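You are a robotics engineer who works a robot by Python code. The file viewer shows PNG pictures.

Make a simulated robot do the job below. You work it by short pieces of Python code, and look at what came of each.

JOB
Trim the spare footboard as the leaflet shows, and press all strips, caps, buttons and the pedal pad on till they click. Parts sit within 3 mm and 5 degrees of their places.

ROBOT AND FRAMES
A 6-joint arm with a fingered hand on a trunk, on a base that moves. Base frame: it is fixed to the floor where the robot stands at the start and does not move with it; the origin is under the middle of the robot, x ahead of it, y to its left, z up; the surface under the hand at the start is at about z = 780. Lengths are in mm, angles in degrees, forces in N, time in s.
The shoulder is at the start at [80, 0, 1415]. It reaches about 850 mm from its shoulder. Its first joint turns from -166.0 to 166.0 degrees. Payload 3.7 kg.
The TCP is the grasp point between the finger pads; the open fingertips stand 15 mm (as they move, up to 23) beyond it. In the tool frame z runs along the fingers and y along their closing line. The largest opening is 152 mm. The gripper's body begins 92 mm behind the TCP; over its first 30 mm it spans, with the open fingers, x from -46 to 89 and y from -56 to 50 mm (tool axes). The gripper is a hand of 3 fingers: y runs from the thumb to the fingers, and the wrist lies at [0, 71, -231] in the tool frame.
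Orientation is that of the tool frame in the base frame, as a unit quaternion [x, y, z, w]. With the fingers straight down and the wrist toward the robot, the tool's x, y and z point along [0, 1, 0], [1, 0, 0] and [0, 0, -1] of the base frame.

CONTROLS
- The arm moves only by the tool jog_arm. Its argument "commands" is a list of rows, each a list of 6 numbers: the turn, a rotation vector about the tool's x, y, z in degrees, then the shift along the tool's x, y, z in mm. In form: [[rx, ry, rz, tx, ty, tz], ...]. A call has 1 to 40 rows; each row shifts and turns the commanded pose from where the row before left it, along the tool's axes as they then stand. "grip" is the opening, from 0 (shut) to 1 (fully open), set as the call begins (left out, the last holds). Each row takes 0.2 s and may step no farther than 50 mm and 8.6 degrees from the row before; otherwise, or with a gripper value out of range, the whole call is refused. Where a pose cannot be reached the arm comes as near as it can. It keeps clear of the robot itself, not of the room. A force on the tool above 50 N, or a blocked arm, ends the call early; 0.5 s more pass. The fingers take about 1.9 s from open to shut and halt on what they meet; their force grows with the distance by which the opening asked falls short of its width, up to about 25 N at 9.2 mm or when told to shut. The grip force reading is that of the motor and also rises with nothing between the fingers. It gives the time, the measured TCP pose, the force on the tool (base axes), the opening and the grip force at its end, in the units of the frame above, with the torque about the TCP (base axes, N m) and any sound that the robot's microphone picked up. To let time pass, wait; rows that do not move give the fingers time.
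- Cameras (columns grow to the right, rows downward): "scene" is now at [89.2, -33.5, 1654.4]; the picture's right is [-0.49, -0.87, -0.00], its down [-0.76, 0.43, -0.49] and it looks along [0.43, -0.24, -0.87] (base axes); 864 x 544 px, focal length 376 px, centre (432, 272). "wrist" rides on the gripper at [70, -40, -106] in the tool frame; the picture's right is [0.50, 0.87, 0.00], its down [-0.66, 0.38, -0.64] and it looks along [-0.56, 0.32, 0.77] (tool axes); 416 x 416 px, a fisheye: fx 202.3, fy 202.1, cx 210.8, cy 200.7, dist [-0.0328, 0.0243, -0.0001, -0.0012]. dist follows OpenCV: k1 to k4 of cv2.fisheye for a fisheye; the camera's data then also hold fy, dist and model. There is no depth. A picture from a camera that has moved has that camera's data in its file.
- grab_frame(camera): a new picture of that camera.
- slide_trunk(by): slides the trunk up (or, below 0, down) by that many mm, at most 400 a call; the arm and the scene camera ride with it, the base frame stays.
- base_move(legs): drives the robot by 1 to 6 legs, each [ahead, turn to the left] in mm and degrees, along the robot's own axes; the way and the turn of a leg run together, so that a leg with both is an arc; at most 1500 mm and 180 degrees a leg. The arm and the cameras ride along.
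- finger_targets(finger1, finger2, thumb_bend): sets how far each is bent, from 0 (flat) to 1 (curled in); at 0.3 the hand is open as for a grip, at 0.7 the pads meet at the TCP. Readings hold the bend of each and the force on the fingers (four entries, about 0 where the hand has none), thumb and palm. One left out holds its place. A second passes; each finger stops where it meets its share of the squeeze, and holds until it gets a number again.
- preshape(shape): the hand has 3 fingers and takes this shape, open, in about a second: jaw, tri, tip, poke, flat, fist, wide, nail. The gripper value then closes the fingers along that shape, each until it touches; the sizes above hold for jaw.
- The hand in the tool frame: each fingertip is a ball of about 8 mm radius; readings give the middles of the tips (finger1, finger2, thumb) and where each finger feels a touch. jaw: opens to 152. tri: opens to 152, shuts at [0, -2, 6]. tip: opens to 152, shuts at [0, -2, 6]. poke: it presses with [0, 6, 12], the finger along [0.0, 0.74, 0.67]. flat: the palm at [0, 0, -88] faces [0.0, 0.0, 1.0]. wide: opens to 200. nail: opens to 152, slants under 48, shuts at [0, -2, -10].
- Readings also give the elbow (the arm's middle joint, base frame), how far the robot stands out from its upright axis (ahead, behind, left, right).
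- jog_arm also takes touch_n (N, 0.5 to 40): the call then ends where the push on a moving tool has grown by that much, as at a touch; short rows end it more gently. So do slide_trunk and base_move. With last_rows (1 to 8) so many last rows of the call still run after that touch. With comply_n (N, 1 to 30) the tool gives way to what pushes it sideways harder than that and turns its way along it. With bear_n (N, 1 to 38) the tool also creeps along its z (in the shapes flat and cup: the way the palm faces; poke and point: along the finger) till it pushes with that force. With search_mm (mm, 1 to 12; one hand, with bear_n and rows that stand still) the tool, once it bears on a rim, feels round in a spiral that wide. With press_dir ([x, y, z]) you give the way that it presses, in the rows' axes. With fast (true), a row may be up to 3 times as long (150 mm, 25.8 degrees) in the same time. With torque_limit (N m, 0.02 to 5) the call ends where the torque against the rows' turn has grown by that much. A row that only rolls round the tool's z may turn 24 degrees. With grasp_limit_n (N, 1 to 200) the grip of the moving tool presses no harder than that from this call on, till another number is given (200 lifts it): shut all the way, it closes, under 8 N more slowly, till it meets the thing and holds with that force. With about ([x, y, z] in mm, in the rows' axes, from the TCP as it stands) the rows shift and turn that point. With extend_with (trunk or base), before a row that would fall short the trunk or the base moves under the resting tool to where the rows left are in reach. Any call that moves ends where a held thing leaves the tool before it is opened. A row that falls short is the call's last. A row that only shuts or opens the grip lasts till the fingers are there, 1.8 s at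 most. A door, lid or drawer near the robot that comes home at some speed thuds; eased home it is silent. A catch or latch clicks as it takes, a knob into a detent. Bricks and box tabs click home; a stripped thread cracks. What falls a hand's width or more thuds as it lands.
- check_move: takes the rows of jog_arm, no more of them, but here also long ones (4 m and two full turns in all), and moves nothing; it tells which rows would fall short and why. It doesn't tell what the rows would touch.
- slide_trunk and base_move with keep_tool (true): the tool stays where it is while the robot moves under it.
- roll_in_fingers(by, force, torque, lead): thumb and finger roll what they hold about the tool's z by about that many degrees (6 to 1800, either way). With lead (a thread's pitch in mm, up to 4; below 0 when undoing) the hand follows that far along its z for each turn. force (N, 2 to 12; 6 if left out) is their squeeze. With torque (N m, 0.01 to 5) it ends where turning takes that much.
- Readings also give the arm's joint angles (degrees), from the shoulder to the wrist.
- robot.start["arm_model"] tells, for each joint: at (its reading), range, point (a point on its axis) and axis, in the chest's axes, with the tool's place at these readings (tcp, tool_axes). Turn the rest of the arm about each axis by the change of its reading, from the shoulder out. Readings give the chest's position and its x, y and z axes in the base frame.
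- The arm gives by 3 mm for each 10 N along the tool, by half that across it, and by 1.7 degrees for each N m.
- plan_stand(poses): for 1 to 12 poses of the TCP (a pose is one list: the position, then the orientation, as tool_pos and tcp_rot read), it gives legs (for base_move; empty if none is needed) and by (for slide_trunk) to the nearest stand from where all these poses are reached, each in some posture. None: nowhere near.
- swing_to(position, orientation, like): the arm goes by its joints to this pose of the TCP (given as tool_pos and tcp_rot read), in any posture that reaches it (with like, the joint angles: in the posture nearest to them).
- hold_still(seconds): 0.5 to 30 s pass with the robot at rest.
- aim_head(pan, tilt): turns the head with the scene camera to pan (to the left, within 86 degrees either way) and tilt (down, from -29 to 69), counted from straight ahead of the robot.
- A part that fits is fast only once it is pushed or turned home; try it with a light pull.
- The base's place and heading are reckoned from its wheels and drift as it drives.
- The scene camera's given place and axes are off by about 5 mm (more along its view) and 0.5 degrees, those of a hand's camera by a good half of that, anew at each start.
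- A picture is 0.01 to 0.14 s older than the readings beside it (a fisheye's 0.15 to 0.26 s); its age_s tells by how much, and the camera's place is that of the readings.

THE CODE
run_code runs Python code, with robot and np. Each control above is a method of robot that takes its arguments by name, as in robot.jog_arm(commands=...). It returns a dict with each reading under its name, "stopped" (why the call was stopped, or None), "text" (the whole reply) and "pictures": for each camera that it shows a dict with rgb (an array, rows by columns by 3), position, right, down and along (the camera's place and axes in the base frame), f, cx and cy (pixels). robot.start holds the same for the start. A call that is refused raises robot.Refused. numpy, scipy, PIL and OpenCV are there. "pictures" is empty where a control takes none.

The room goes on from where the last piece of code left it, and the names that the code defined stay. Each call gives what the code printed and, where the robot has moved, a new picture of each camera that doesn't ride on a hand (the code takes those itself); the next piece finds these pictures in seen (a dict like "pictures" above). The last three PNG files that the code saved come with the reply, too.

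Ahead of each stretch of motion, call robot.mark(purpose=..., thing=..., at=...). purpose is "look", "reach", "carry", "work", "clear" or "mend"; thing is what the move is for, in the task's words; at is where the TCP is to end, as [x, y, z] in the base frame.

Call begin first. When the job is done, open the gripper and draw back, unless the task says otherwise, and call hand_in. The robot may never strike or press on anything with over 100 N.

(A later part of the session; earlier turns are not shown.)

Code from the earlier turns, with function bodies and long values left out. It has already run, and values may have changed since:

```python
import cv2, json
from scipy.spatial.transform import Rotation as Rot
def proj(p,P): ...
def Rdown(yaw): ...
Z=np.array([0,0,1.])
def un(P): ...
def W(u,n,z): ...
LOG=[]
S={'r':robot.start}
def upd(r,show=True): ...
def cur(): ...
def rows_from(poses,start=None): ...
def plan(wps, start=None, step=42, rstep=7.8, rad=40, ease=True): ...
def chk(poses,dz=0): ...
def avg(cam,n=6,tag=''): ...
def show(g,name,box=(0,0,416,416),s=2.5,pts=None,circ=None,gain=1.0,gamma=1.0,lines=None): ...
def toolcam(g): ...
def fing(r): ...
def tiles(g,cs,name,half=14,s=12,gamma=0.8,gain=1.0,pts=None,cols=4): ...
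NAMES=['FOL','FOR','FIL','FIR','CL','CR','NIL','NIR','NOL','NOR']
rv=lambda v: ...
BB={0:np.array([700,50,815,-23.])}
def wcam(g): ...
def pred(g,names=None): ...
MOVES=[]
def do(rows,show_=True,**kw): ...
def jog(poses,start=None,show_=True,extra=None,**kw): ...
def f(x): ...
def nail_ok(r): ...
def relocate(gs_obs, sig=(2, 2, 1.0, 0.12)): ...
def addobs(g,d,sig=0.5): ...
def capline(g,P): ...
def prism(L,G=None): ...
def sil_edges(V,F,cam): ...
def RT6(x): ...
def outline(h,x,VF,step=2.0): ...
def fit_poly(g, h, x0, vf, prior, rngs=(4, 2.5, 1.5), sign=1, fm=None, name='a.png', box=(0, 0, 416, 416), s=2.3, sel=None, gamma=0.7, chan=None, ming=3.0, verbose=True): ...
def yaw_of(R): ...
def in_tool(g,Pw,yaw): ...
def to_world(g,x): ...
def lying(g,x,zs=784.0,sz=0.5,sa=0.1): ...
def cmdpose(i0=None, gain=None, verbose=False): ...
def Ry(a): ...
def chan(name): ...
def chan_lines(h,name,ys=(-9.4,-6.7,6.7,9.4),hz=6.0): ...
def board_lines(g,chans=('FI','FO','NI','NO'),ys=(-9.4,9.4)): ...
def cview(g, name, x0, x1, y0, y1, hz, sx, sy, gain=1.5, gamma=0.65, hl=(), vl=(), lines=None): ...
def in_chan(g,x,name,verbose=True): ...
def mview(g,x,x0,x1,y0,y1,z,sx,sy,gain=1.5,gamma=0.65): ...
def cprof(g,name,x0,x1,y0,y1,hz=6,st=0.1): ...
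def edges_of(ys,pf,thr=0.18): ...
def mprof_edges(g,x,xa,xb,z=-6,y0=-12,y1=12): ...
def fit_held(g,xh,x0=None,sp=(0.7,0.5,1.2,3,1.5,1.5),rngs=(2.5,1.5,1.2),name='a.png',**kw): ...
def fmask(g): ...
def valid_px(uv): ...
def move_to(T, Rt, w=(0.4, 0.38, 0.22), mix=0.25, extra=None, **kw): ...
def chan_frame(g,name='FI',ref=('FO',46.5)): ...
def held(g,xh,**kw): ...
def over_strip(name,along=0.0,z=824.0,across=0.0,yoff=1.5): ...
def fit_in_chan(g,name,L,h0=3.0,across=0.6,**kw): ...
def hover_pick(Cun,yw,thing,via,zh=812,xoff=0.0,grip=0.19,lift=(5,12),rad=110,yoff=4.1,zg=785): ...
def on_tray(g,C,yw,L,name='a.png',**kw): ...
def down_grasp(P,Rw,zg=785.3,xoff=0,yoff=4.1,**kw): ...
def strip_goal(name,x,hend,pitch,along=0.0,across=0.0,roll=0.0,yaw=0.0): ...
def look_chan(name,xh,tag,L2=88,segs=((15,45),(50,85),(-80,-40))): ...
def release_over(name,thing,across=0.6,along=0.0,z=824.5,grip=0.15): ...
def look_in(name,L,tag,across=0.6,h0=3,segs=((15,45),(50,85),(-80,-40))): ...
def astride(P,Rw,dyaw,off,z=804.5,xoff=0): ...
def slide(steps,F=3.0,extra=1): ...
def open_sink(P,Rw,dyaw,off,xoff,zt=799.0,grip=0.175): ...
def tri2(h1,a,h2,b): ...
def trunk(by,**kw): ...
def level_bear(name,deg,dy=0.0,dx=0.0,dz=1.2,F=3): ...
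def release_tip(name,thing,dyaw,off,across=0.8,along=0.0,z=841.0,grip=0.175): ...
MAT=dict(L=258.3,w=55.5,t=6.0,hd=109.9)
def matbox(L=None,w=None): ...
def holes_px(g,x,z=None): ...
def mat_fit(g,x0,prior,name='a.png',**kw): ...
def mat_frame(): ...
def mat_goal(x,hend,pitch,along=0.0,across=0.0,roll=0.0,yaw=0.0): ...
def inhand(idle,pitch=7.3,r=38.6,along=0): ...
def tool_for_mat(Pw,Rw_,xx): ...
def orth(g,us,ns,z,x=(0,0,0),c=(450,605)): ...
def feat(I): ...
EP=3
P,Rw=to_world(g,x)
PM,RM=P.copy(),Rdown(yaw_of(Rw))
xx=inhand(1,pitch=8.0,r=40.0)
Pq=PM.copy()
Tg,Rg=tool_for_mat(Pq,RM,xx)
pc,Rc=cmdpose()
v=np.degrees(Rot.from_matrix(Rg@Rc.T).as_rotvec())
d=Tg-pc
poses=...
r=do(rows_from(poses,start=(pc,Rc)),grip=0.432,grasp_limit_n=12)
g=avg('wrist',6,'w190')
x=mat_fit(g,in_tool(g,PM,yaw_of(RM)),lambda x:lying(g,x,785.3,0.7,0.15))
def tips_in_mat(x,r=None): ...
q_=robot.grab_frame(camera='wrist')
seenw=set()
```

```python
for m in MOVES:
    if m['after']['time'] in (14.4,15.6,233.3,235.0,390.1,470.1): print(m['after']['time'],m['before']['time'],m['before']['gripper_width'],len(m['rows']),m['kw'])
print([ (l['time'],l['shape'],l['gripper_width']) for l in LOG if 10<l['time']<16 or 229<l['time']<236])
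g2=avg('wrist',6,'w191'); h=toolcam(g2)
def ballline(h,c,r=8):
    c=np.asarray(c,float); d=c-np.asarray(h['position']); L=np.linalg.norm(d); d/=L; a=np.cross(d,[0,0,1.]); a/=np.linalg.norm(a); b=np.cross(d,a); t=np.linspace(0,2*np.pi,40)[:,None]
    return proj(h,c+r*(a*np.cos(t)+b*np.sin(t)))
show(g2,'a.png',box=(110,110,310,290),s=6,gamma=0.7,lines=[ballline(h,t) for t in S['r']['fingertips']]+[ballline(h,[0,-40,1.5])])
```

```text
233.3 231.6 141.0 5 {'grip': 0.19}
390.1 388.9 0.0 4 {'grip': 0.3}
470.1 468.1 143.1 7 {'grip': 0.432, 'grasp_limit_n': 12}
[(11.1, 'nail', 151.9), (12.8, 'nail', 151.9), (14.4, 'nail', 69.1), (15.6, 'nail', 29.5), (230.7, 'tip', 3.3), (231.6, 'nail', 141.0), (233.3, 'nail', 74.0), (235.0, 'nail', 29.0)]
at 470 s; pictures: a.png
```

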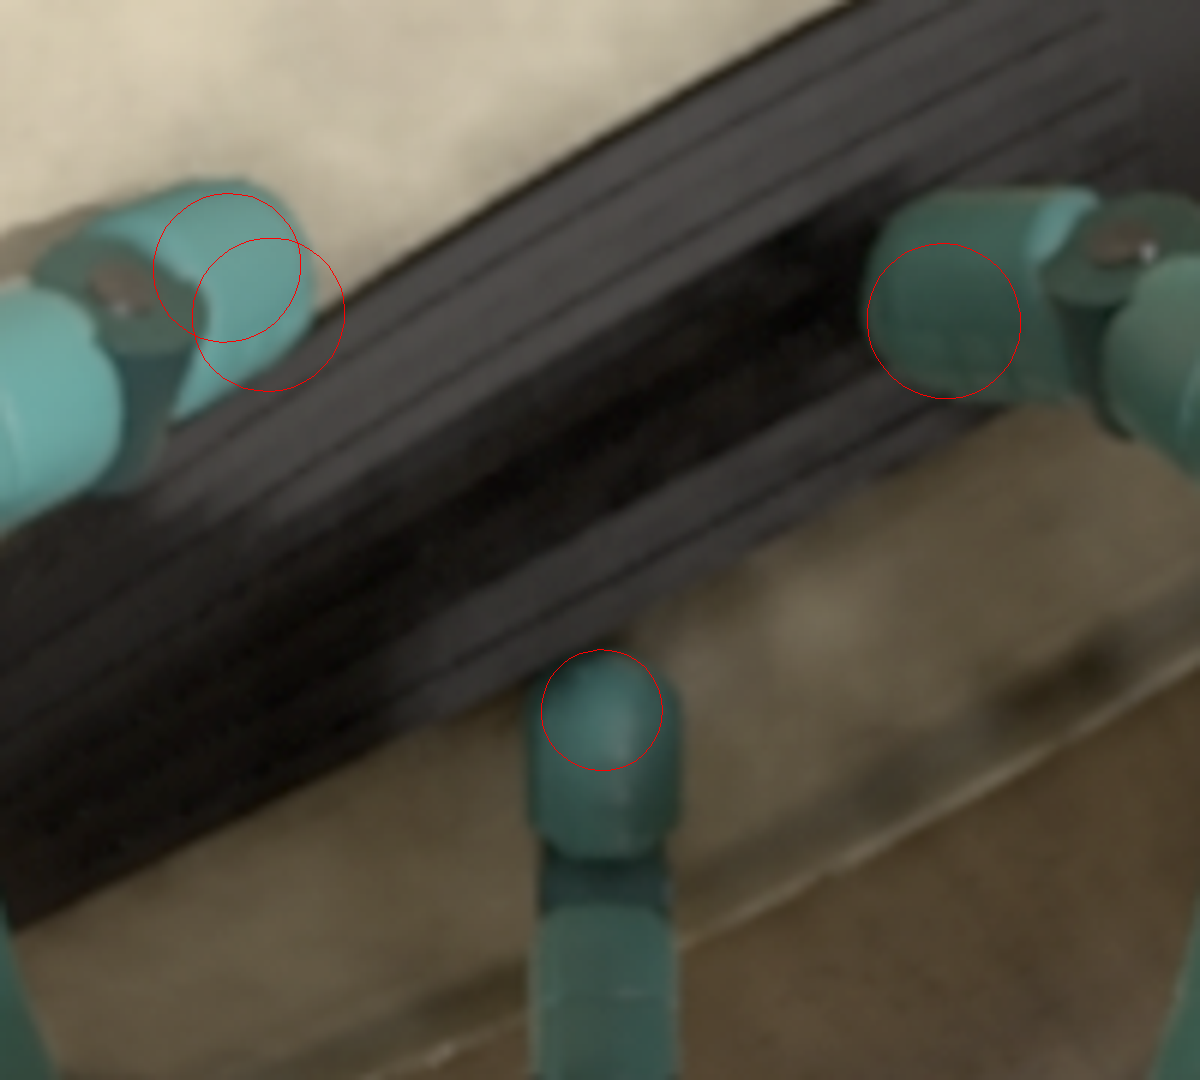

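```python
q_=robot.check_move(commands=[[0,0,0,0,0,0.0]]); print({k:v for k,v in q_.items() if k not in('pictures',)})
if 'fingertips' not in q_:
    r=upd(robot.hold_still(seconds=0.5)); fing(r); tips_in_mat(x)
```

```text
{'stopped': None, 'text': 'every row is in reach\nfingertips at the last pose, as now bent (base frame): [[496.0, -236.0, 809.0], [563.0, -231.0, 800.0], [534.0, -299.0, 795.0]]', 'every row is in reach': '', 'fingertips at the last pose, as now bent (base frame)': [[496.0, -236.0, 809.0], [563.0, -231.0, 800.0], [534.0, -299.0, 795.0]]}
t 470.6 pos [530.1, -254.5, 806.1] un [-28.5 587.3] yaw -86.09 z [-0.1258  0.0554 -0.9905] F [0.1, 0.2, 0.0] T [-0.01, 0.01, 0.0] w 66.3 gf 0.1 stop None {'mean force': [0.57, -0.06, -0.35]}
   tips [[34.8, 20.2, 3.3], [-34.6, 20.6, 1.8], [0.5, -40.8, 1.2]] ff [0.0, 0.1, 0.0, 0.0, 0.0, 0.0] bend [0.54, 0.54, 0.48]
tips in mat [[57.3, -0.3, -20.7], [-2.4, 34.4, -13.8], [-2.5, -36.3, -14.7]] r [np.float64(40.2), np.float64(40.3), np.float64(40.8)] touch []
at 471 s; pictures: scene
```

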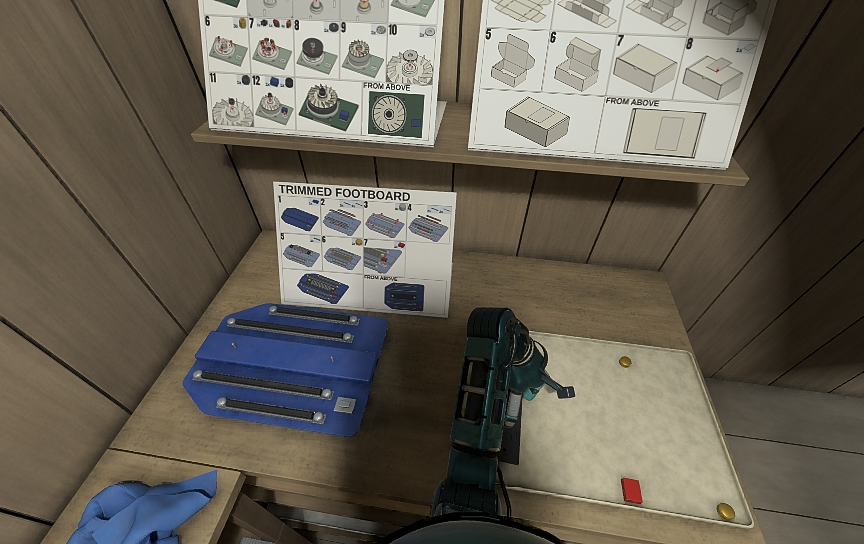

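```python
g=avg('wrist',6,'w192')
x=mat_fit(g,x,lambda x:lying(g,x,785.5,0.25,0.15)); tips_in_mat(x); P,Rw=to_world(g,x); print(un(P).round(1),P[2].round(1),yaw_of(Rw))
pc,Rc=cmdpose(); print('cmd',un(pc).round(1),pc[2].round(1))
mid=np.array([-17.4,-9.8,3.0]); e=RM.T@(pc+Rc@mid-P); print('commanded pinch in mat',e.round(1))
d=Rc.T@(RM@np.array([-e[0]*0.5,-e[1]*0.8,3.5]))
r=do([np.r_[0,0,0,d]]+[[0]*6]*4,bear_n=7); fing(r)
g=avg('wrist',6,'w193')
x=mat_fit(g,x-[0,0,5,0,0,0],lambda x:lying(g,x,785.5,0.7,0.15)); tips_in_mat(x)
```

```text
fit [-16.93  -8.3   17.07  -0.31  -7.9   29.64] n 110 (ends 3) med -0.22 mad 0.22
tips in mat [[56.6, -0.7, -21.8], [-3.2, 33.9, -14.8], [-3.1, -36.8, -15.8]] r [np.float64(40.2), np.float64(40.3), np.float64(40.8)] touch []
[-27.6 603.9] 785.7 -115.61094629534891
cmd [-27.6 587.7] 805.1
commanded pinch in mat [ -3.2  -0.6 -13.6]
t 471.9 pos [530.7, -252.1, 798.0] un [-26. 587.] yaw -86.21 z [-0.1278  0.0574 -0.9901] F [-0.2, 0.5, 9.4] T [0.14, 0.22, -0.01] w 65.6 gf 0.0 stop None {'mean force': [0.33, -0.08, 7.53], 'touch': [[32.3, 20.8, 10.9], [-31.9, 14.0, 3.6], None], "joints allow a turn about the tool's z of": [30.0, -40.0]}
   tips [[35.2, 19.9, 1.4], [-36.1, 21.1, 1.9], [0.5, -40.8, 1.2]] ff [7.7, 0.5, 0.0, 0.0, 0.3, 0.0] bend [0.54, 0.54, 0.48]
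fit [-18.1  -10.8    9.58  -0.26  -8.07  29.76] n 105 (ends 3) med -0.02 mad 0.14
tips in mat [[59.8, 0.3, -16.7], [-0.9, 36.7, -7.5], [0.1, -35.2, -8.6]] r [np.float64(40.4), np.float64(41.8), np.float64(40.8)] touch [[59.0, 2.4, -7.0], [-0.5, 28.4, -5.8], None]
at 472 s; pictures: scene, a.png
```

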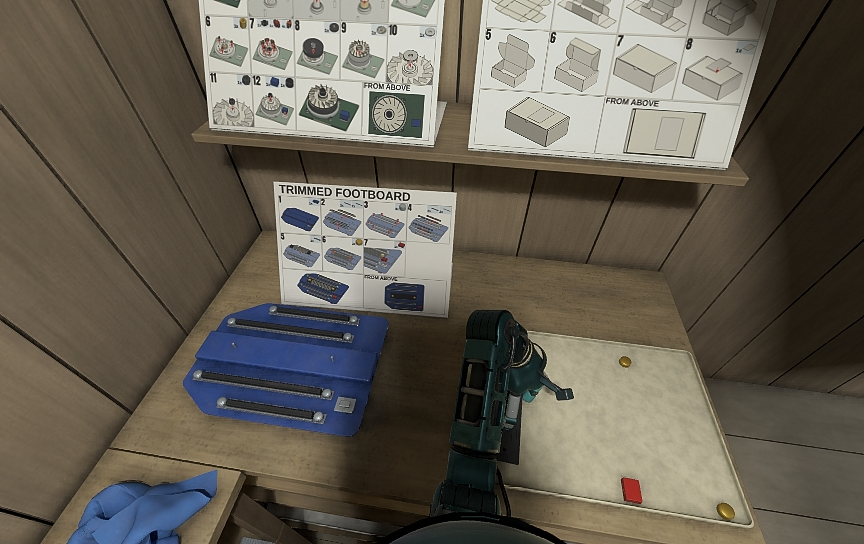

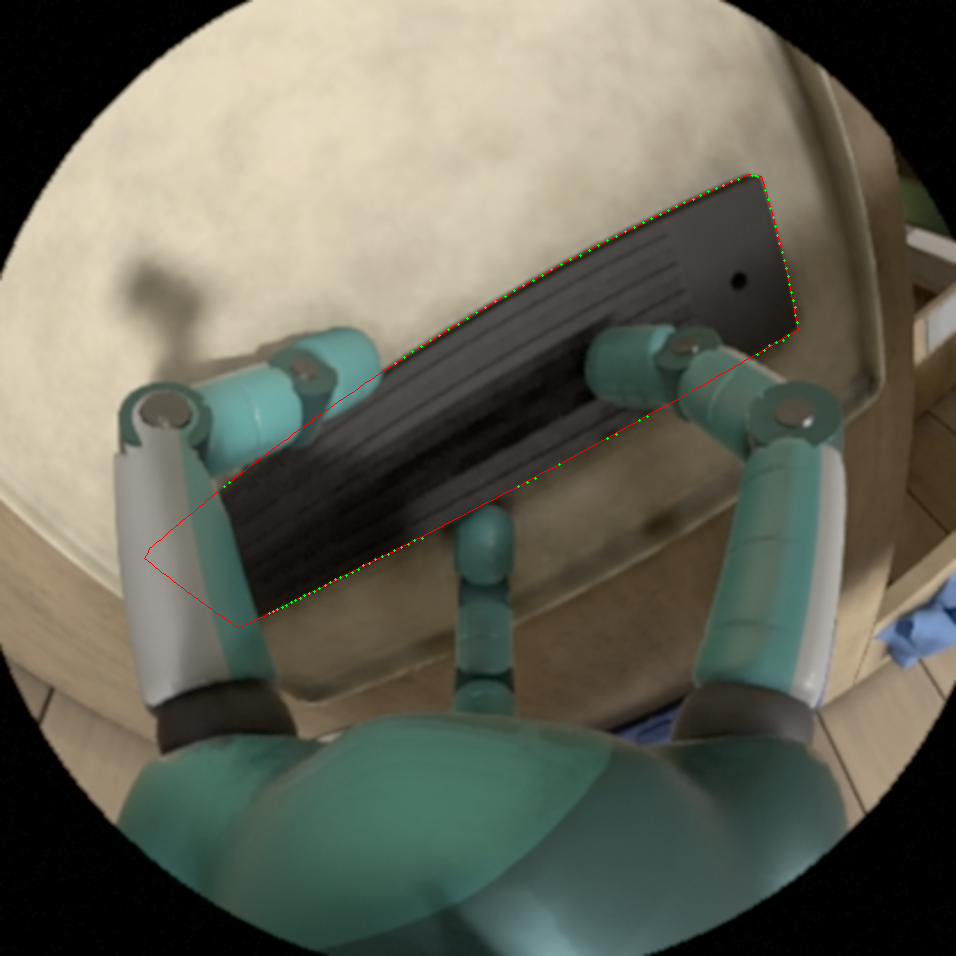

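```python
Rm,t=RT6(x); ax=Rm[:,1]
# sign: pinch side must go down
pm=np.array([-18,-10,2.])-np.array([32.3,20.8,10.9]); sg=np.sign((np.cross(ax,pm))[2]); print(sg)
rows=[np.r_[ax*sg*1.0,0,0,0],np.r_[ax*sg*1.0,0,0,0]]+[[0]*6]*5
r=do(rows,about=[32.3,20.8,10.9],grip=0,grasp_limit_n=9); fing(r)
g=avg('wrist',6,'w194')
x=mat_fit(g,x+[0,0,-2,0,-2,0],lambda x:lying(g,x,785.5,0.7,0.15)); tips_in_mat(x)
def world_tips(r=None):
    r=r or S['r']; p,R=cur(); print('tip z',[(p+R@np.array(a))[2].round(1) for a in r['fingertips']],'touch z',[None if a is None else (p+R@np.array(a))[2].round(1) for a in (r.get('touch') or [])])
world_tips()
```

```text
1.0
t 473.8 pos [531.2, -252.0, 797.6] un [-25.7 587.4] yaw -86.20 z [-0.1521  0.0703 -0.9859] F [0.5, 0.7, 7.1] T [-0.1, -0.16, 0.08] w 50.2 gf 0.0 stop None {'mean force': [0.47, 0.22, 6.73], 'touch': [None, [-36.5, 15.3, 10.0], [-4.9, -42.1, 10.6]], "joints allow a turn about the tool's z of": [30.0, -40.0]}
   tips [[15.6, 9.0, -9.3], [-34.7, 20.4, 0.3], [-0.5, -40.7, 0.8]] ff [0.0, 3.6, 0.0, 0.0, 3.8, 0.0] bend [0.71, 0.54, 0.47]
fit [-17.33 -10.92   8.74  -0.15  -9.59  30.07] n 112 (ends 3) med 0.00 mad 0.12
tips in mat [[34.9, 0.8, -24.2], [-0.8, 35.8, -8.3], [-1.7, -34.2, -7.9]] r [np.float64(18.0), np.float64(40.3), np.float64(40.7)] touch [None, [-3.2, 32.3, 1.9], [-4.5, -33.2, 2.6]]
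tip z [np.float64(809.8), np.float64(793.9), np.float64(793.4)] touch z [None, np.float64(783.6), np.float64(783.0)]
at 474 s; pictures: scene, a.png
```

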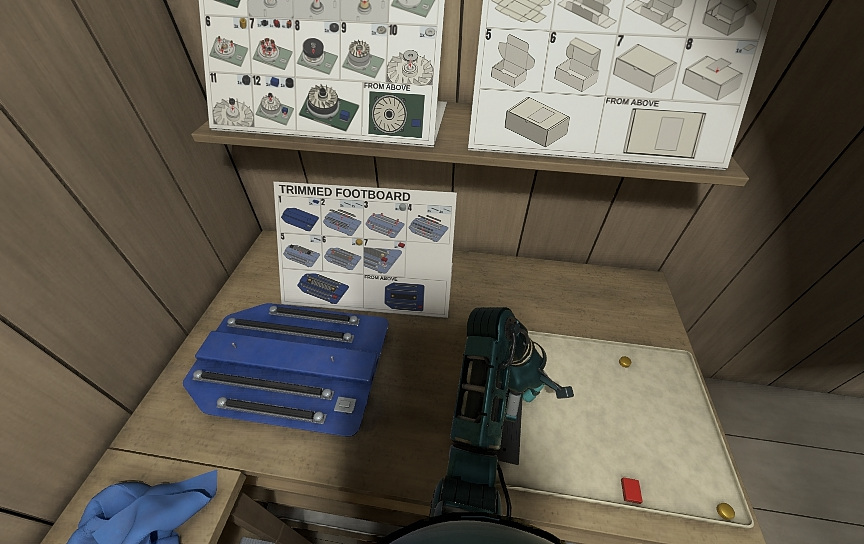

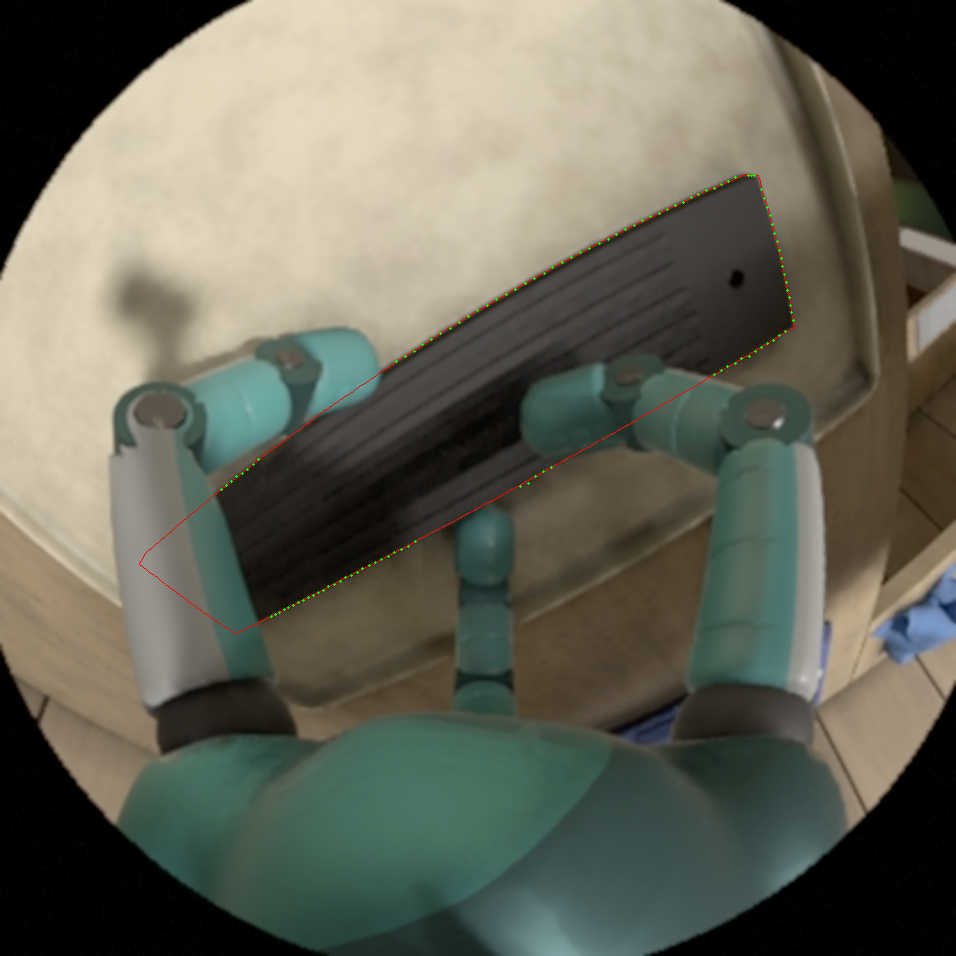

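```python
r=do([[0]*6]*5); fing(r)
g=avg('wrist',6,'w195')
x=mat_fit(g,x,lambda x:lying(g,x,785.0,0.7,0.15)); tips_in_mat(x); world_tips()
```

```text
t 475.3 pos [529.8, -252.8, 797.1] un [-27.  586.4] yaw -86.34 z [-0.1522  0.0764 -0.9854] F [2.1, 1.0, 2.4] T [0.07, -0.11, -0.05] w 39.9 gf 9.2 stop None {'mean force': [0.83, -0.02, 5.54], 'touch': [None, [-32.7, 14.8, 3.4], [-5.2, -35.3, 4.8]], "joints allow a turn about the tool's z of": [30.0, -40.0]}
   tips [[0.6, 0.8, -15.6], [-34.4, 20.4, -0.3], [0.3, -38.2, -3.7]] ff [0.1, 10.9, 0.0, 0.0, 8.9, 0.0] bend [0.79, 0.55, 0.44]
fit [-17.21 -10.16   7.51   0.08  -9.79  29.95] n 117 (ends 3) med -0.04 mad 0.17
tips in mat [[16.7, 0.6, -26.3], [-1.0, 35.0, -7.8], [-0.7, -33.1, -11.2]] r [np.float64(1.0), np.float64(40.0), np.float64(38.2)] touch [None, [-1.6, 29.4, -3.9], [-2.6, -27.8, -2.3]]
tip z [np.float64(812.6), np.float64(794.1), np.float64(797.5)] touch z [None, np.float64(790.2), np.float64(788.5)]
at 475 s; pictures: scene, a.png
```

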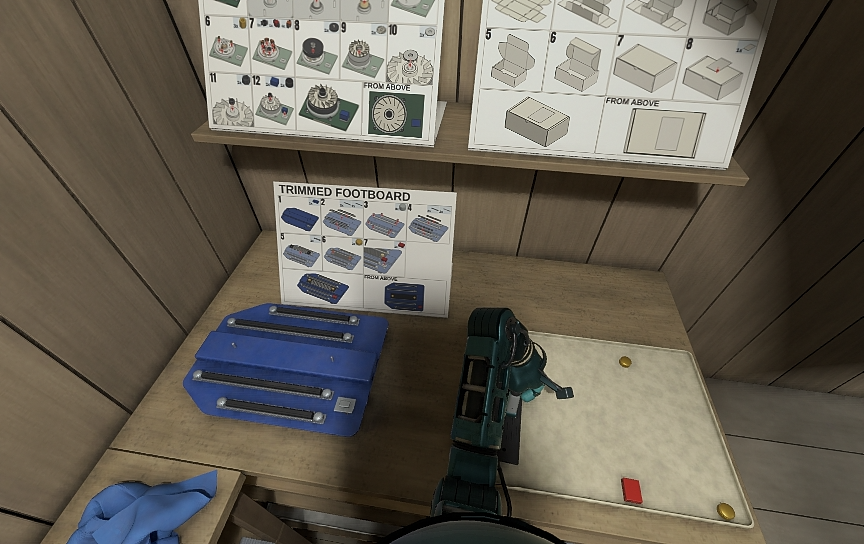

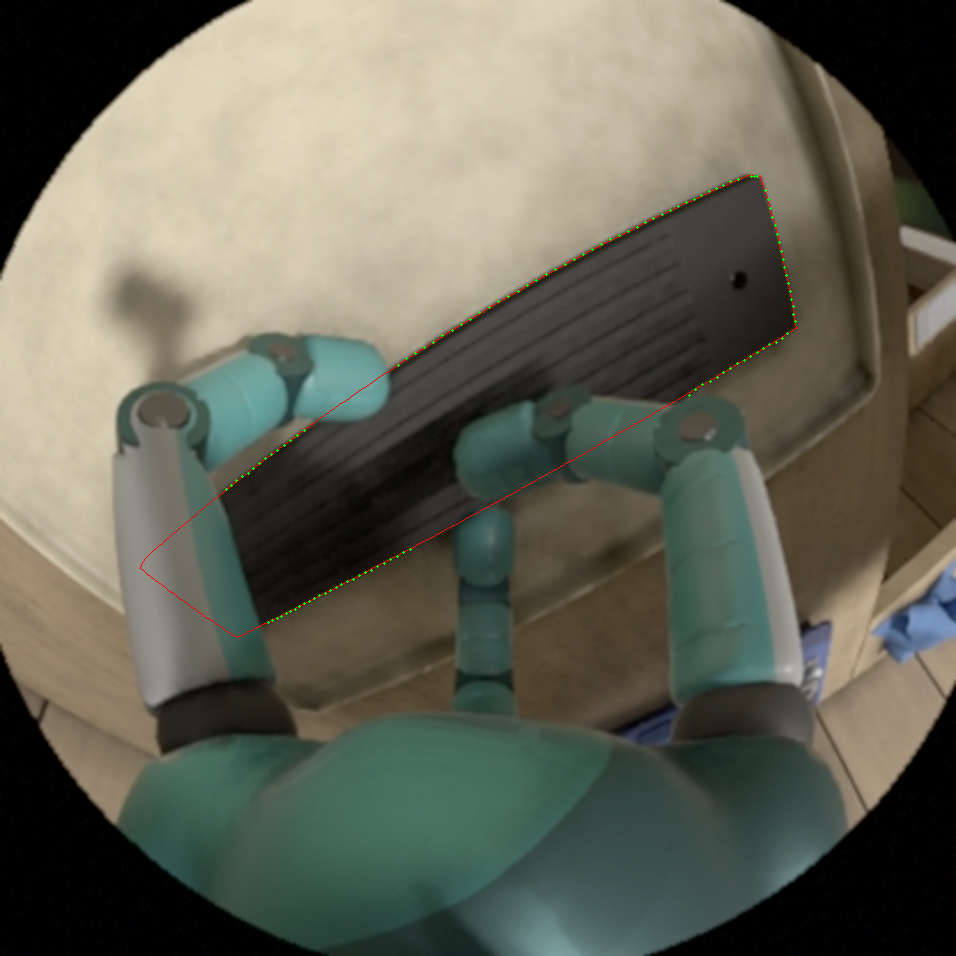

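```python
p,R=cur(); up=R.T@Z
robot.mark(purpose='carry',thing='mat',at=[float(v) for v in (p+Z*14).round(0)])
r=do([np.r_[0,0,0,up*k] for k in (1.5,1.5,2,2.5,3.5,3)]); fing(r)
g=avg('wrist',6,'w196'); xprev=x.copy()
x=mat_fit(g,x,lambda x_:(x_-xprev)/[3,3,2,3,5,3]); tips_in_mat(x); world_tips(); P,Rw=to_world(g,x); print(un(P).round(1),P[2].round(1),yaw_of(Rw),np.degrees(Rw[2,:2]).round(2))
```

```text
t 477.0 pos [529.6, -254.1, 808.8] un [-28.3 586.7] yaw -86.25 z [-0.1584  0.078  -0.9843] F [-0.9, 0.3, -1.6] T [-0.02, 0.01, 0.0] w 40.3 gf 9.1 stop None {'touch': [None, [-32.7, 14.1, 8.4], [-4.7, -34.4, 5.2]], "joints allow a turn about the tool's z of": [30.0, -40.0]}
   tips [[0.9, 0.2, -15.5], [-32.9, 18.9, -0.4], [0.1, -37.1, -4.1]] ff [0.0, 8.8, 0.0, 0.1, 8.8, 0.0] bend [0.79, 0.55, 0.44]
fit [-17.31 -10.22   9.21   3.66 -11.72  29.96] n 118 (ends 3) med -0.01 mad 0.20
tips in mat [[15.5, -1.9, -28.4], [-0.9, 32.3, -11.7], [-1.1, -32.8, -11.3]] r [np.float64(0.9), np.float64(37.9), np.float64(37.1)] touch [None, [-1.3, 28.7, -2.4], [-1.9, -27.4, -1.9]]
tip z [np.float64(824.2), np.float64(805.9), np.float64(809.5)] touch z [None, np.float64(796.8), np.float64(799.9)]
[-28.5 604.4] 796.6 -115.9796403337203 [-1.57 -3.69]
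at 477 s; pictures: scene, a.png
```

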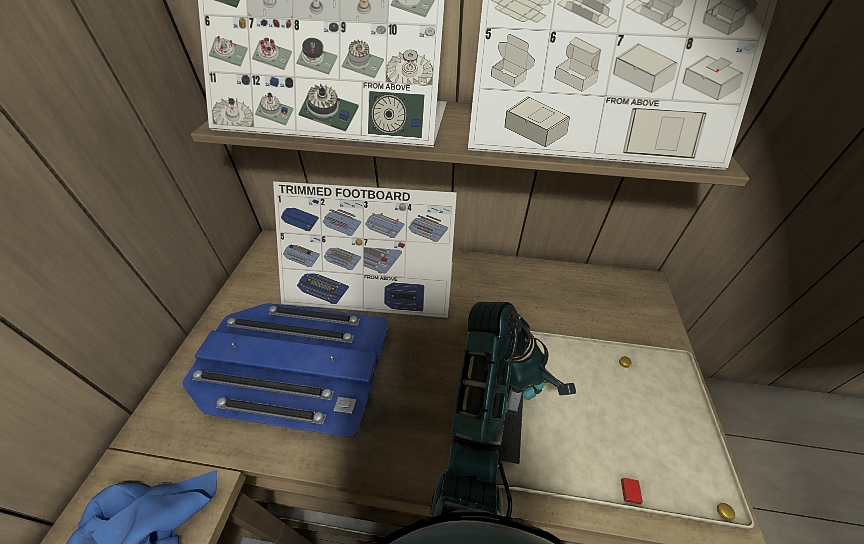

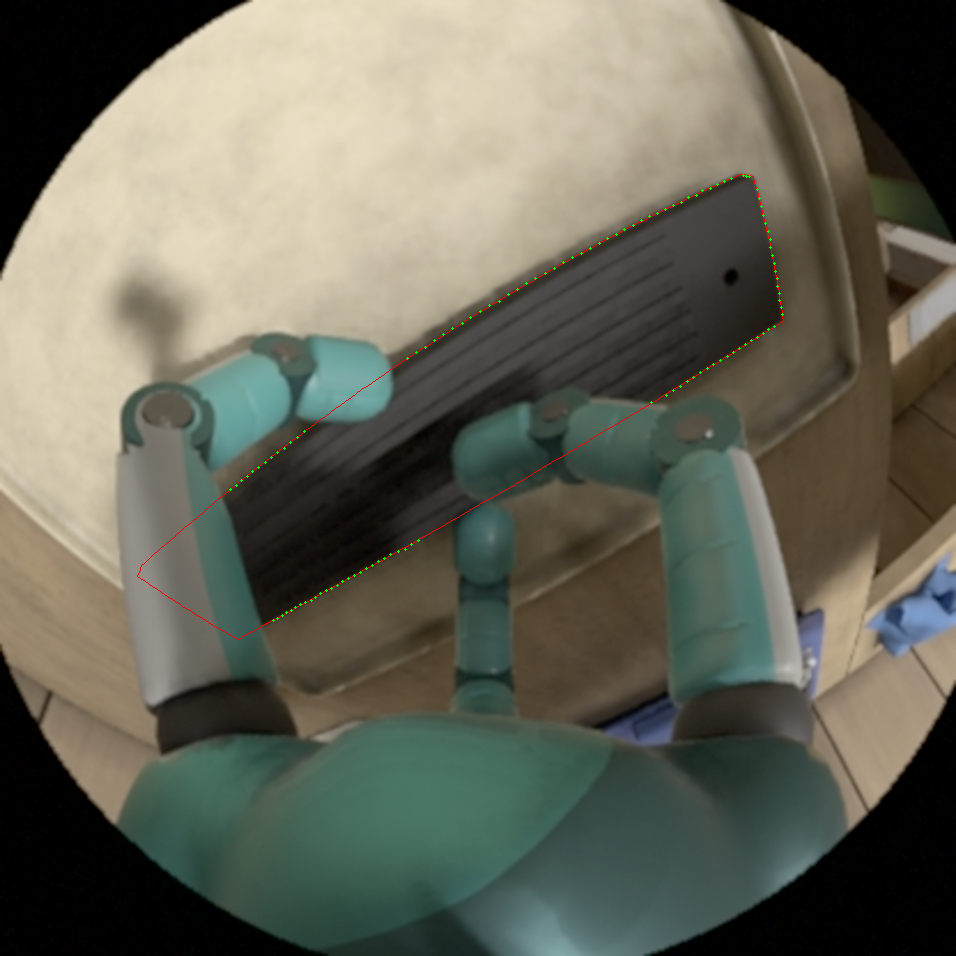

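```python
XM=x.copy(); Cm_,Rcm=mat_frame(); y0=yaw_of(Rw); y1=BB[EP][3]
def mt(u,n,z,yaw): return tool_for_mat(W(u,n,z),Rdown(yaw),XM)
Tq,Rq=mat_goal(XM,27,2.0)
wps=[mt(-22,604,845,y0+2),mt(110,604,868,y0+0.30*(y1-y0)),mt(400,604,868,y0+0.93*(y1-y0)),(Tq,Rq)]
p0,R0=cmdpose(); ps=plan(wps,start=(p0,R0),rad=60,step=36,rstep=7)
o=chk(ps); print(len(ps))
for (a,b),oo in zip(ps,o):
    Rm,t=RT6(XM); V=(matbox()[0]@Rm.T+t)@b.T+a; UV=np.array([un(v) for v in V])
    print(un(a).round(),round(a[2]),round(yaw_of(b)),'mat zmin %.0f u %.0f..%.0f n %.0f..%.0f'%(V[:,2].min(),UV[:,0].min(),UV[:,0].max(),UV[:,1].min(),UV[:,1].max()),oo.round())
q_=robot.check_move(commands=rows_from(ps,(p0,R0))); print(q_['text'])
```

```text
max err 0.0 J6min -112 J7 -168..-137 J4min 64 elbow zmin 958 (n 352)
17
[-26. 586.] 823 -86 mat zmin 806 u -59..7 n 473..735 [   0. -104. -137.  100.  958.  352.]
[-15. 586.] 849 -83 mat zmin 835 u -43..13 n 474..734 [   0. -109. -141.  103.  964.  363.]
[ 15. 587.] 864 -76 mat zmin 851 u -25..60 n 472..737 [   0. -111. -145.  106.  966.  366.]
[ 47. 587.] 871 -70 mat zmin 858 u -6..109 n 472..737 [   0. -112. -147.  107.  966.  366.]
[ 79. 588.] 876 -63 mat zmin 863 u 15..156 n 473..736 [   0. -112. -149.  108.  967.  367.]
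[111. 589.] 879 -56 mat zmin 866 u 36..203 n 476..733 [   0. -112. -151.  107.  969.  367.]
[142. 590.] 881 -50 mat zmin 868 u 58..248 n 481..728 [   0. -110. -152.  106.  972.  367.]
[174. 592.] 881 -43 mat zmin 868 u 81..292 n 488..722 [   0. -109. -154.  104.  975.  368.]
[206. 594.] 881 -36 mat zmin 868 u 106..334 n 497..714 [   0. -107. -155.  102.  980.  368.]
[238. 595.] 881 -29 mat zmin 868 u 132..374 n 506..704 [   0. -104. -157.   99.  985.  370.]
[270. 597.] 881 -23 mat zmin 868 u 159..412 n 517..693 [   0. -102. -159.   95.  992.  371.]
[302. 599.] 881 -16 mat zmin 868 u 188..449 n 529..681 [   0.  -99. -161.   91. 1000.  373.]
[334. 600.] 881 -9 mat zmin 868 u 219..483 n 542..667 [   0.  -95. -163.   86. 1010.  375.]
[367. 602.] 880 -2 mat zmin 866 u 252..517 n 556..652 [   0.  -91. -166.   80. 1022.  378.]
[401. 604.] 875 4 mat zmin 861 u 288..551 n 569..639 [   0.  -86. -167.   73. 1035.  380.]
[425. 604.] 869 7 mat zmin 853 u 313..573 n 575..633 [   0.  -82. -167.   67. 1045.  382.]
[436. 605.] 865 8 mat zmin 848 u 324..585 n 574..634 [   0.  -79. -168.   64. 1050.  382.]
every row is in reach
fingertips at the last pose, as now bent (base frame): [[729.0, 168.0, 883.0], [703.0, 197.0, 867.0], [764.0, 173.0, 867.0]]
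at 477 s; pictures: scene
```

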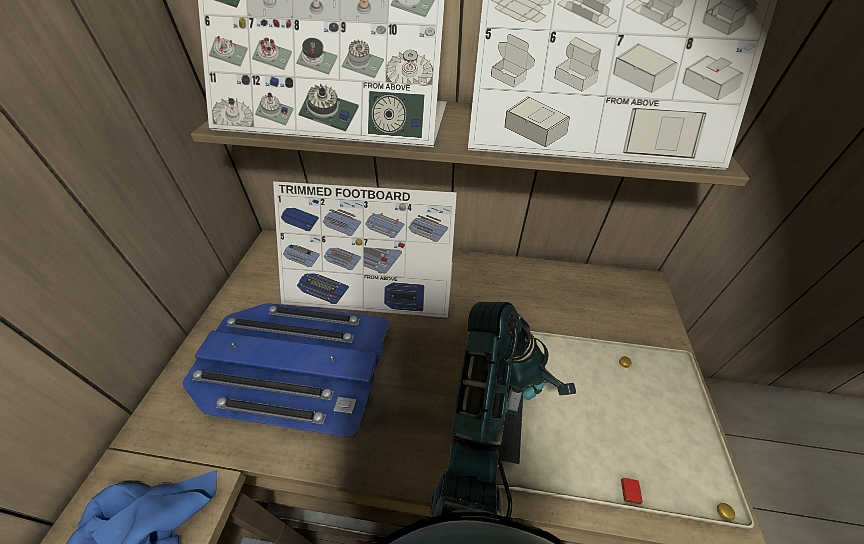

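```python
Tq,Rq=mat_goal(XM,31,2.0,along=6,across=36)
wps=[mt(-22,603,845,y0+2),mt(110,592,868,y0+0.30*(y1-y0)),mt(390,572,866,y0+0.92*(y1-y0)),(Tq,Rq)]
p0,R0=cmdpose(); ps=plan(wps,start=(p0,R0),rad=60,step=36,rstep=7); o=chk(ps); assert o[:,0].max()<1
robot.mark(purpose='carry',thing='mat',at=[float(v) for v in mat_goal(XM,0,0)[0].round(0)])
r=jog(ps,start=(p0,R0)); fing(r)
g=avg('wrist',8,'w197'); xprev=XM.copy()
show(g,'b.png',s=2.4,gamma=0.7,pts=[v for v in pred(g).values() if valid_px(v)],lines=outline(toolcam(g),XM,matbox()))
```

```text
max err 0.0 J6min -113 J7 -167..-137 J4min 76 elbow zmin 958 (n 351)
t 481.2 pos [690.3, 175.2, 872.0] un [429.7 567.9] yaw 8.08 z [-0.1257 -0.1308 -0.9834] F [0.1, 0.1, -1.2] T [0.0, 0.05, 0.0] w 40.1 gf 8.6 stop None {'touch': [None, [-33.2, 14.5, 8.2], [-5.2, -33.8, 4.6]], "joints allow a turn about the tool's z of": [80.0, 0.0]}
   tips [[0.9, 0.2, -15.5], [-32.9, 18.9, -0.4], [0.1, -37.1, -4.1]] ff [0.0, 8.6, 0.0, 0.0, 8.4, 0.0] bend [0.79, 0.56, 0.44]
at 481 s; pictures: scene, b.png
```

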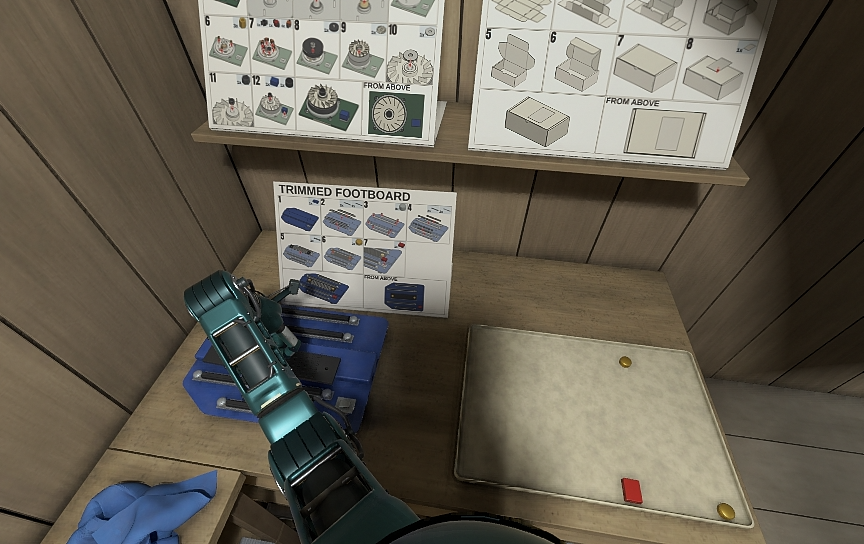

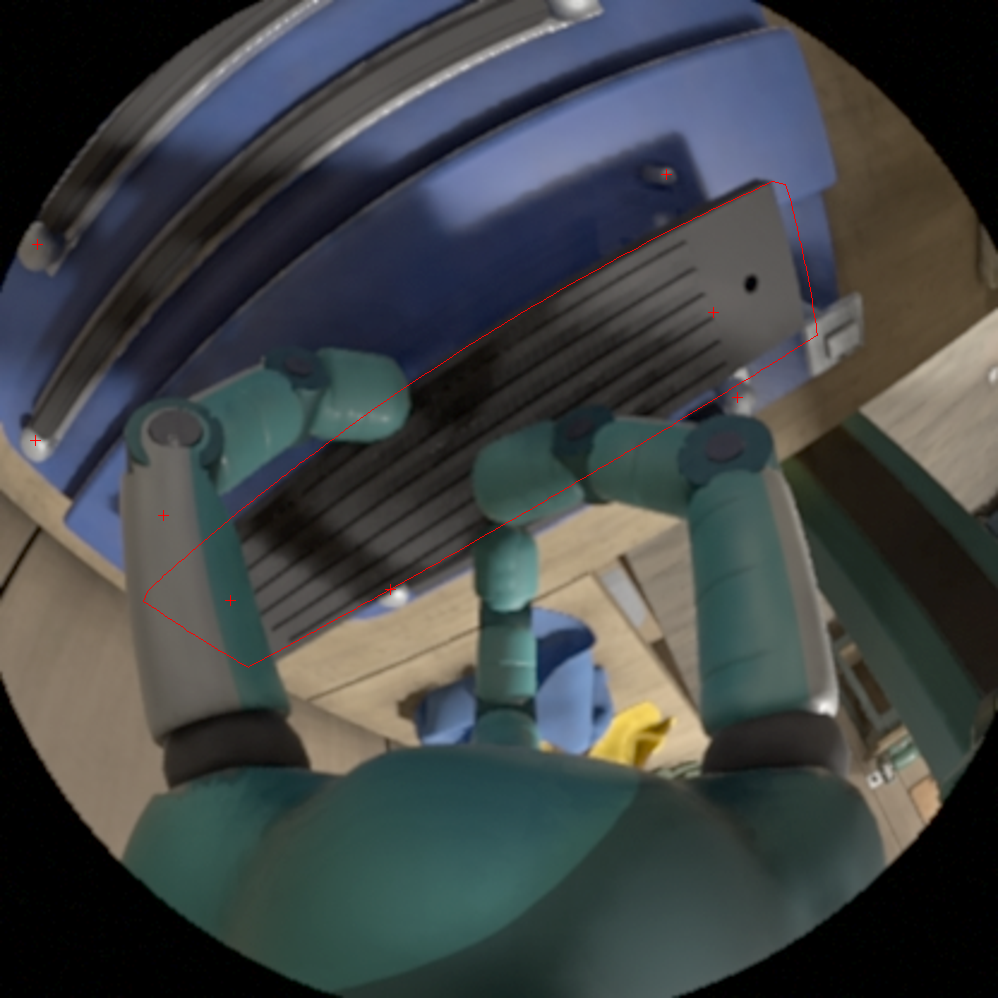

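```python
def pivot(x,deg,pp=(-1.6,0,-2.2)):
    Rm,t=RT6(x); pp=np.array(pp); R2=Rm@Ry(-deg); return np.r_[t+Rm@pp-R2@pp,Rot.from_matrix(R2).as_euler('xyz',degrees=True)]
def mat_world(g,x):
    P,Rw=to_world(g,x); C,Rc_=mat_frame(); 
    hr=Rc_.T@(P+Rw[:,0]*MAT['hd']-C)-[MAT['hd'],0,0]; hl=Rc_.T@(P-Rw[:,0]*MAT['hd']-C)+[MAT['hd'],0,0]
    print('right hole (along,across,height)',(hr*[1,1,-1]).round(1),'left',(hl*[1,1,-1]).round(1),'pitch %.1f roll %.1f yaw %.2f'%(-np.degrees(Rw[2,0]),-np.degrees(Rw[2,1]),yaw_of(Rw)-BB[EP][3])); return hr*[1,1,-1],hl*[1,1,-1]
x1=pivot(XM,3.5)
x=mat_fit(g,x1,lambda x_:(x_-x1)/[1,1,1,1,4,1],chan=(-2.2,0,2.2),rngs=(4,2.5,1.5),ming=2.0,sel=lambda Pm,uv:True)
tips_in_mat(x); mat_world(g,x); print(holes_px(g,x))
pr=pred(g); tiles(g,[pr['CR'],holes_px(g,x)[0],pr['FIL'],pr['FOL'],pr['NOL']],'c.png',half=12,s=13,cols=3,gamma=0.6,pts=[pr[n] for n in NAMES]+holes_px(g,x))
```

```text
fit [-17.25 -10.37   9.4    3.58 -14.55  29.58] n 100 (ends 3) med -0.01 mad 0.24
tips in mat [[14.1, -1.6, -29.3], [-1.6, 32.5, -11.8], [-1.6, -32.6, -11.5]] r [np.float64(0.9), np.float64(37.9), np.float64(37.1)] touch [None, [-1.8, 29.4, -2.6], [-2.3, -26.5, -2.7]]
right hole (along,across,height) [ 6.1 37.5 27.7] left [ 6.9 38.1 46.4] pitch 4.9 roll -0.5 yaw 0.18
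[array([312.31181562, 117.19729071]), array([ 91.81300744, 262.39216545])]
at 481 s; pictures: a.png, c.png
```

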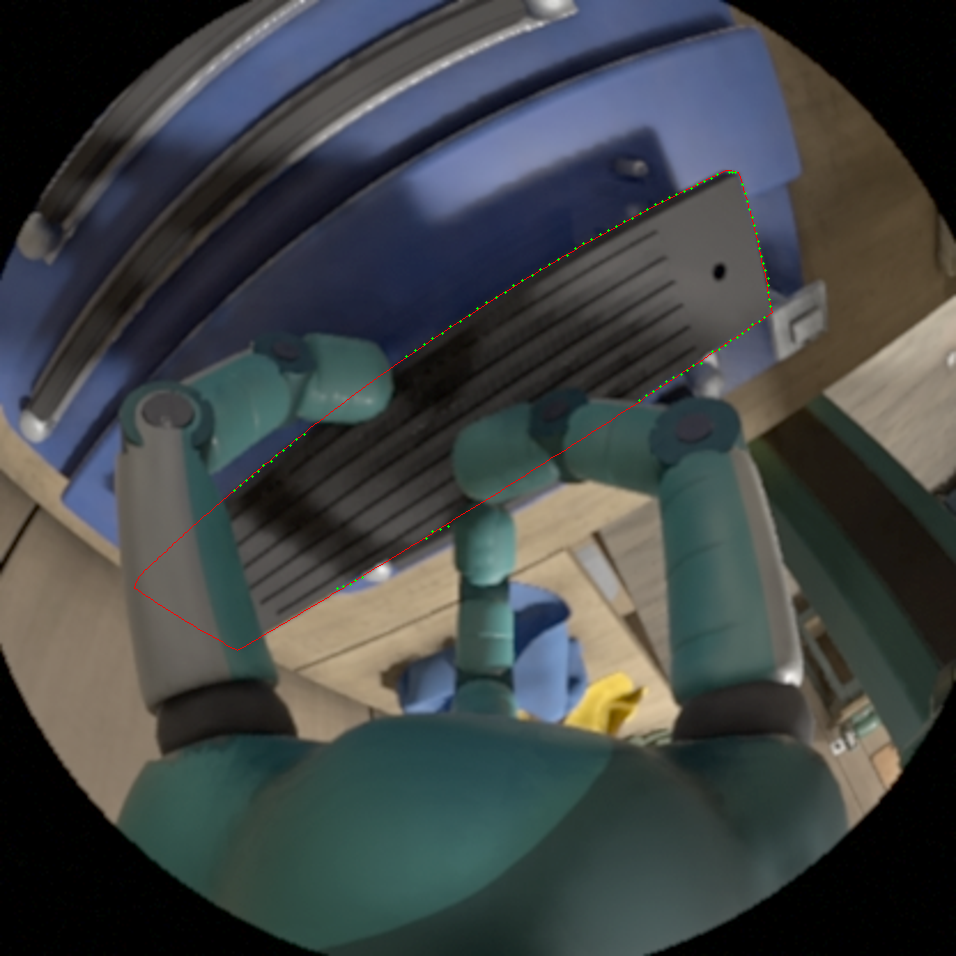

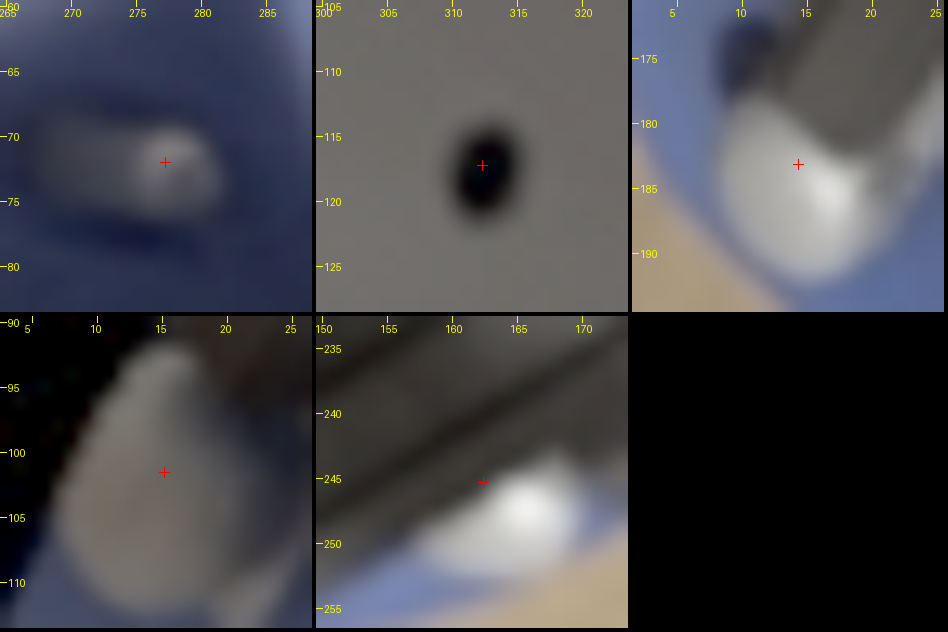

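```python
addobs(g,{'CR':(278.2,73.0,0.35)})
show(g,'a.png',s=2.4,gamma=0.7,lines=board_lines(g))
I1=cview(g,'FI',-160,160,-20,45,6,4.4,9,hl=(-9.4,9.4,0),gain=1.6); I1.save('b.png')
for xa in (-120,-90,-60,-30,0,30,60,90): print(xa,edges_of(*cprof(g,'FI',xa,xa+28,-16,16),0.25))
def tprof(g,x0,x1,y0,y1,z):
    C,Rc_=mat_frame(); h=wcam(g); xs=np.arange(x0,x1,1.0); ys=np.arange(y0,y1,0.1); X,Y=np.meshgrid(xs,ys)
    uv=proj(h,C+X[...,None]*Rc_[:,0]+Y[...,None]*Rc_[:,1]+z*Z).astype(np.float32); im=cv2.remap(g['rgb'].astype(np.float32),uv[...,0],uv[...,1],cv2.INTER_CUBIC)
    return ys,im.mean(1)[:,::-1]
for xa in (-200,-170,-140,-70,-40,-10,20,50,80,110,140,170): print('tunnel',xa,edges_of(*tprof(g,xa,xa+28,-42,-27,0),0.4))
```

```text
board shift [-0.89  0.04  0.09  0.  ]
res {'CR': [-0.0, -0.0]} DP [ 0.11 -0.01 -0.04  0.   -0.    0.01]
-120 [(-10.0, 14), (-7.4, -12), (-5.0, 8), (6.3, 28), (10.1, -23)]
-90 [(-10.0, 15), (-7.1, -12), (-4.7, 5), (6.3, 15), (10.2, -15)]
-60 [(-9.9, 16), (-7.1, -10), (6.5, 11), (10.0, -15)]
-30 [(-9.8, 17), (-7.0, -11), (-4.6, 5), (7.0, 8), (10.1, -16)]
0 [(-11.5, -6), (-9.7, 20), (-7.0, -11), (1.8, -6), (6.8, 13), (10.1, -15)]
30 [(-12.0, -21), (-9.6, 26), (-7.1, -12), (-4.6, 15), (6.9, 30), (10.1, -45)]
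60 [(-11.9, -22), (-9.5, 26), (6.9, 52), (8.3, 27), (10.2, -70)]
90 [(-9.3, 29), (6.9, 51), (8.6, 29), (10.3, -68)]
tunnel -200 [(-34.9, -5), (-32.2, 9)]
tunnel -170 [(-41.6, -14), (-35.8, 9), (-32.5, 21)]
tunnel -140 [(-41.6, -16), (-35.7, 18), (-32.9, 18)]
tunnel -70 [(-35.6, 17)]
tunnel -40 [(-35.6, 21)]
tunnel -10 [(-35.5, 24)]
tunnel 20 [(-35.5, 29)]
tunnel 50 [(-41.6, -25), (-35.4, 33), (-32.9, 26)]
tunnel 80 [(-41.6, -24), (-35.3, 34), (-32.8, 24), (-31.3, 18)]
tunnel 110 [(-41.6, -19), (-35.2, 33), (-32.6, 20)]
tunnel 140 [(-41.5, -14), (-35.1, 28), (-32.3, 16)]
tunnel 170 [(-35.0, 18), (-32.1, 11)]
at 481 s; pictures: a.png, b.png
```

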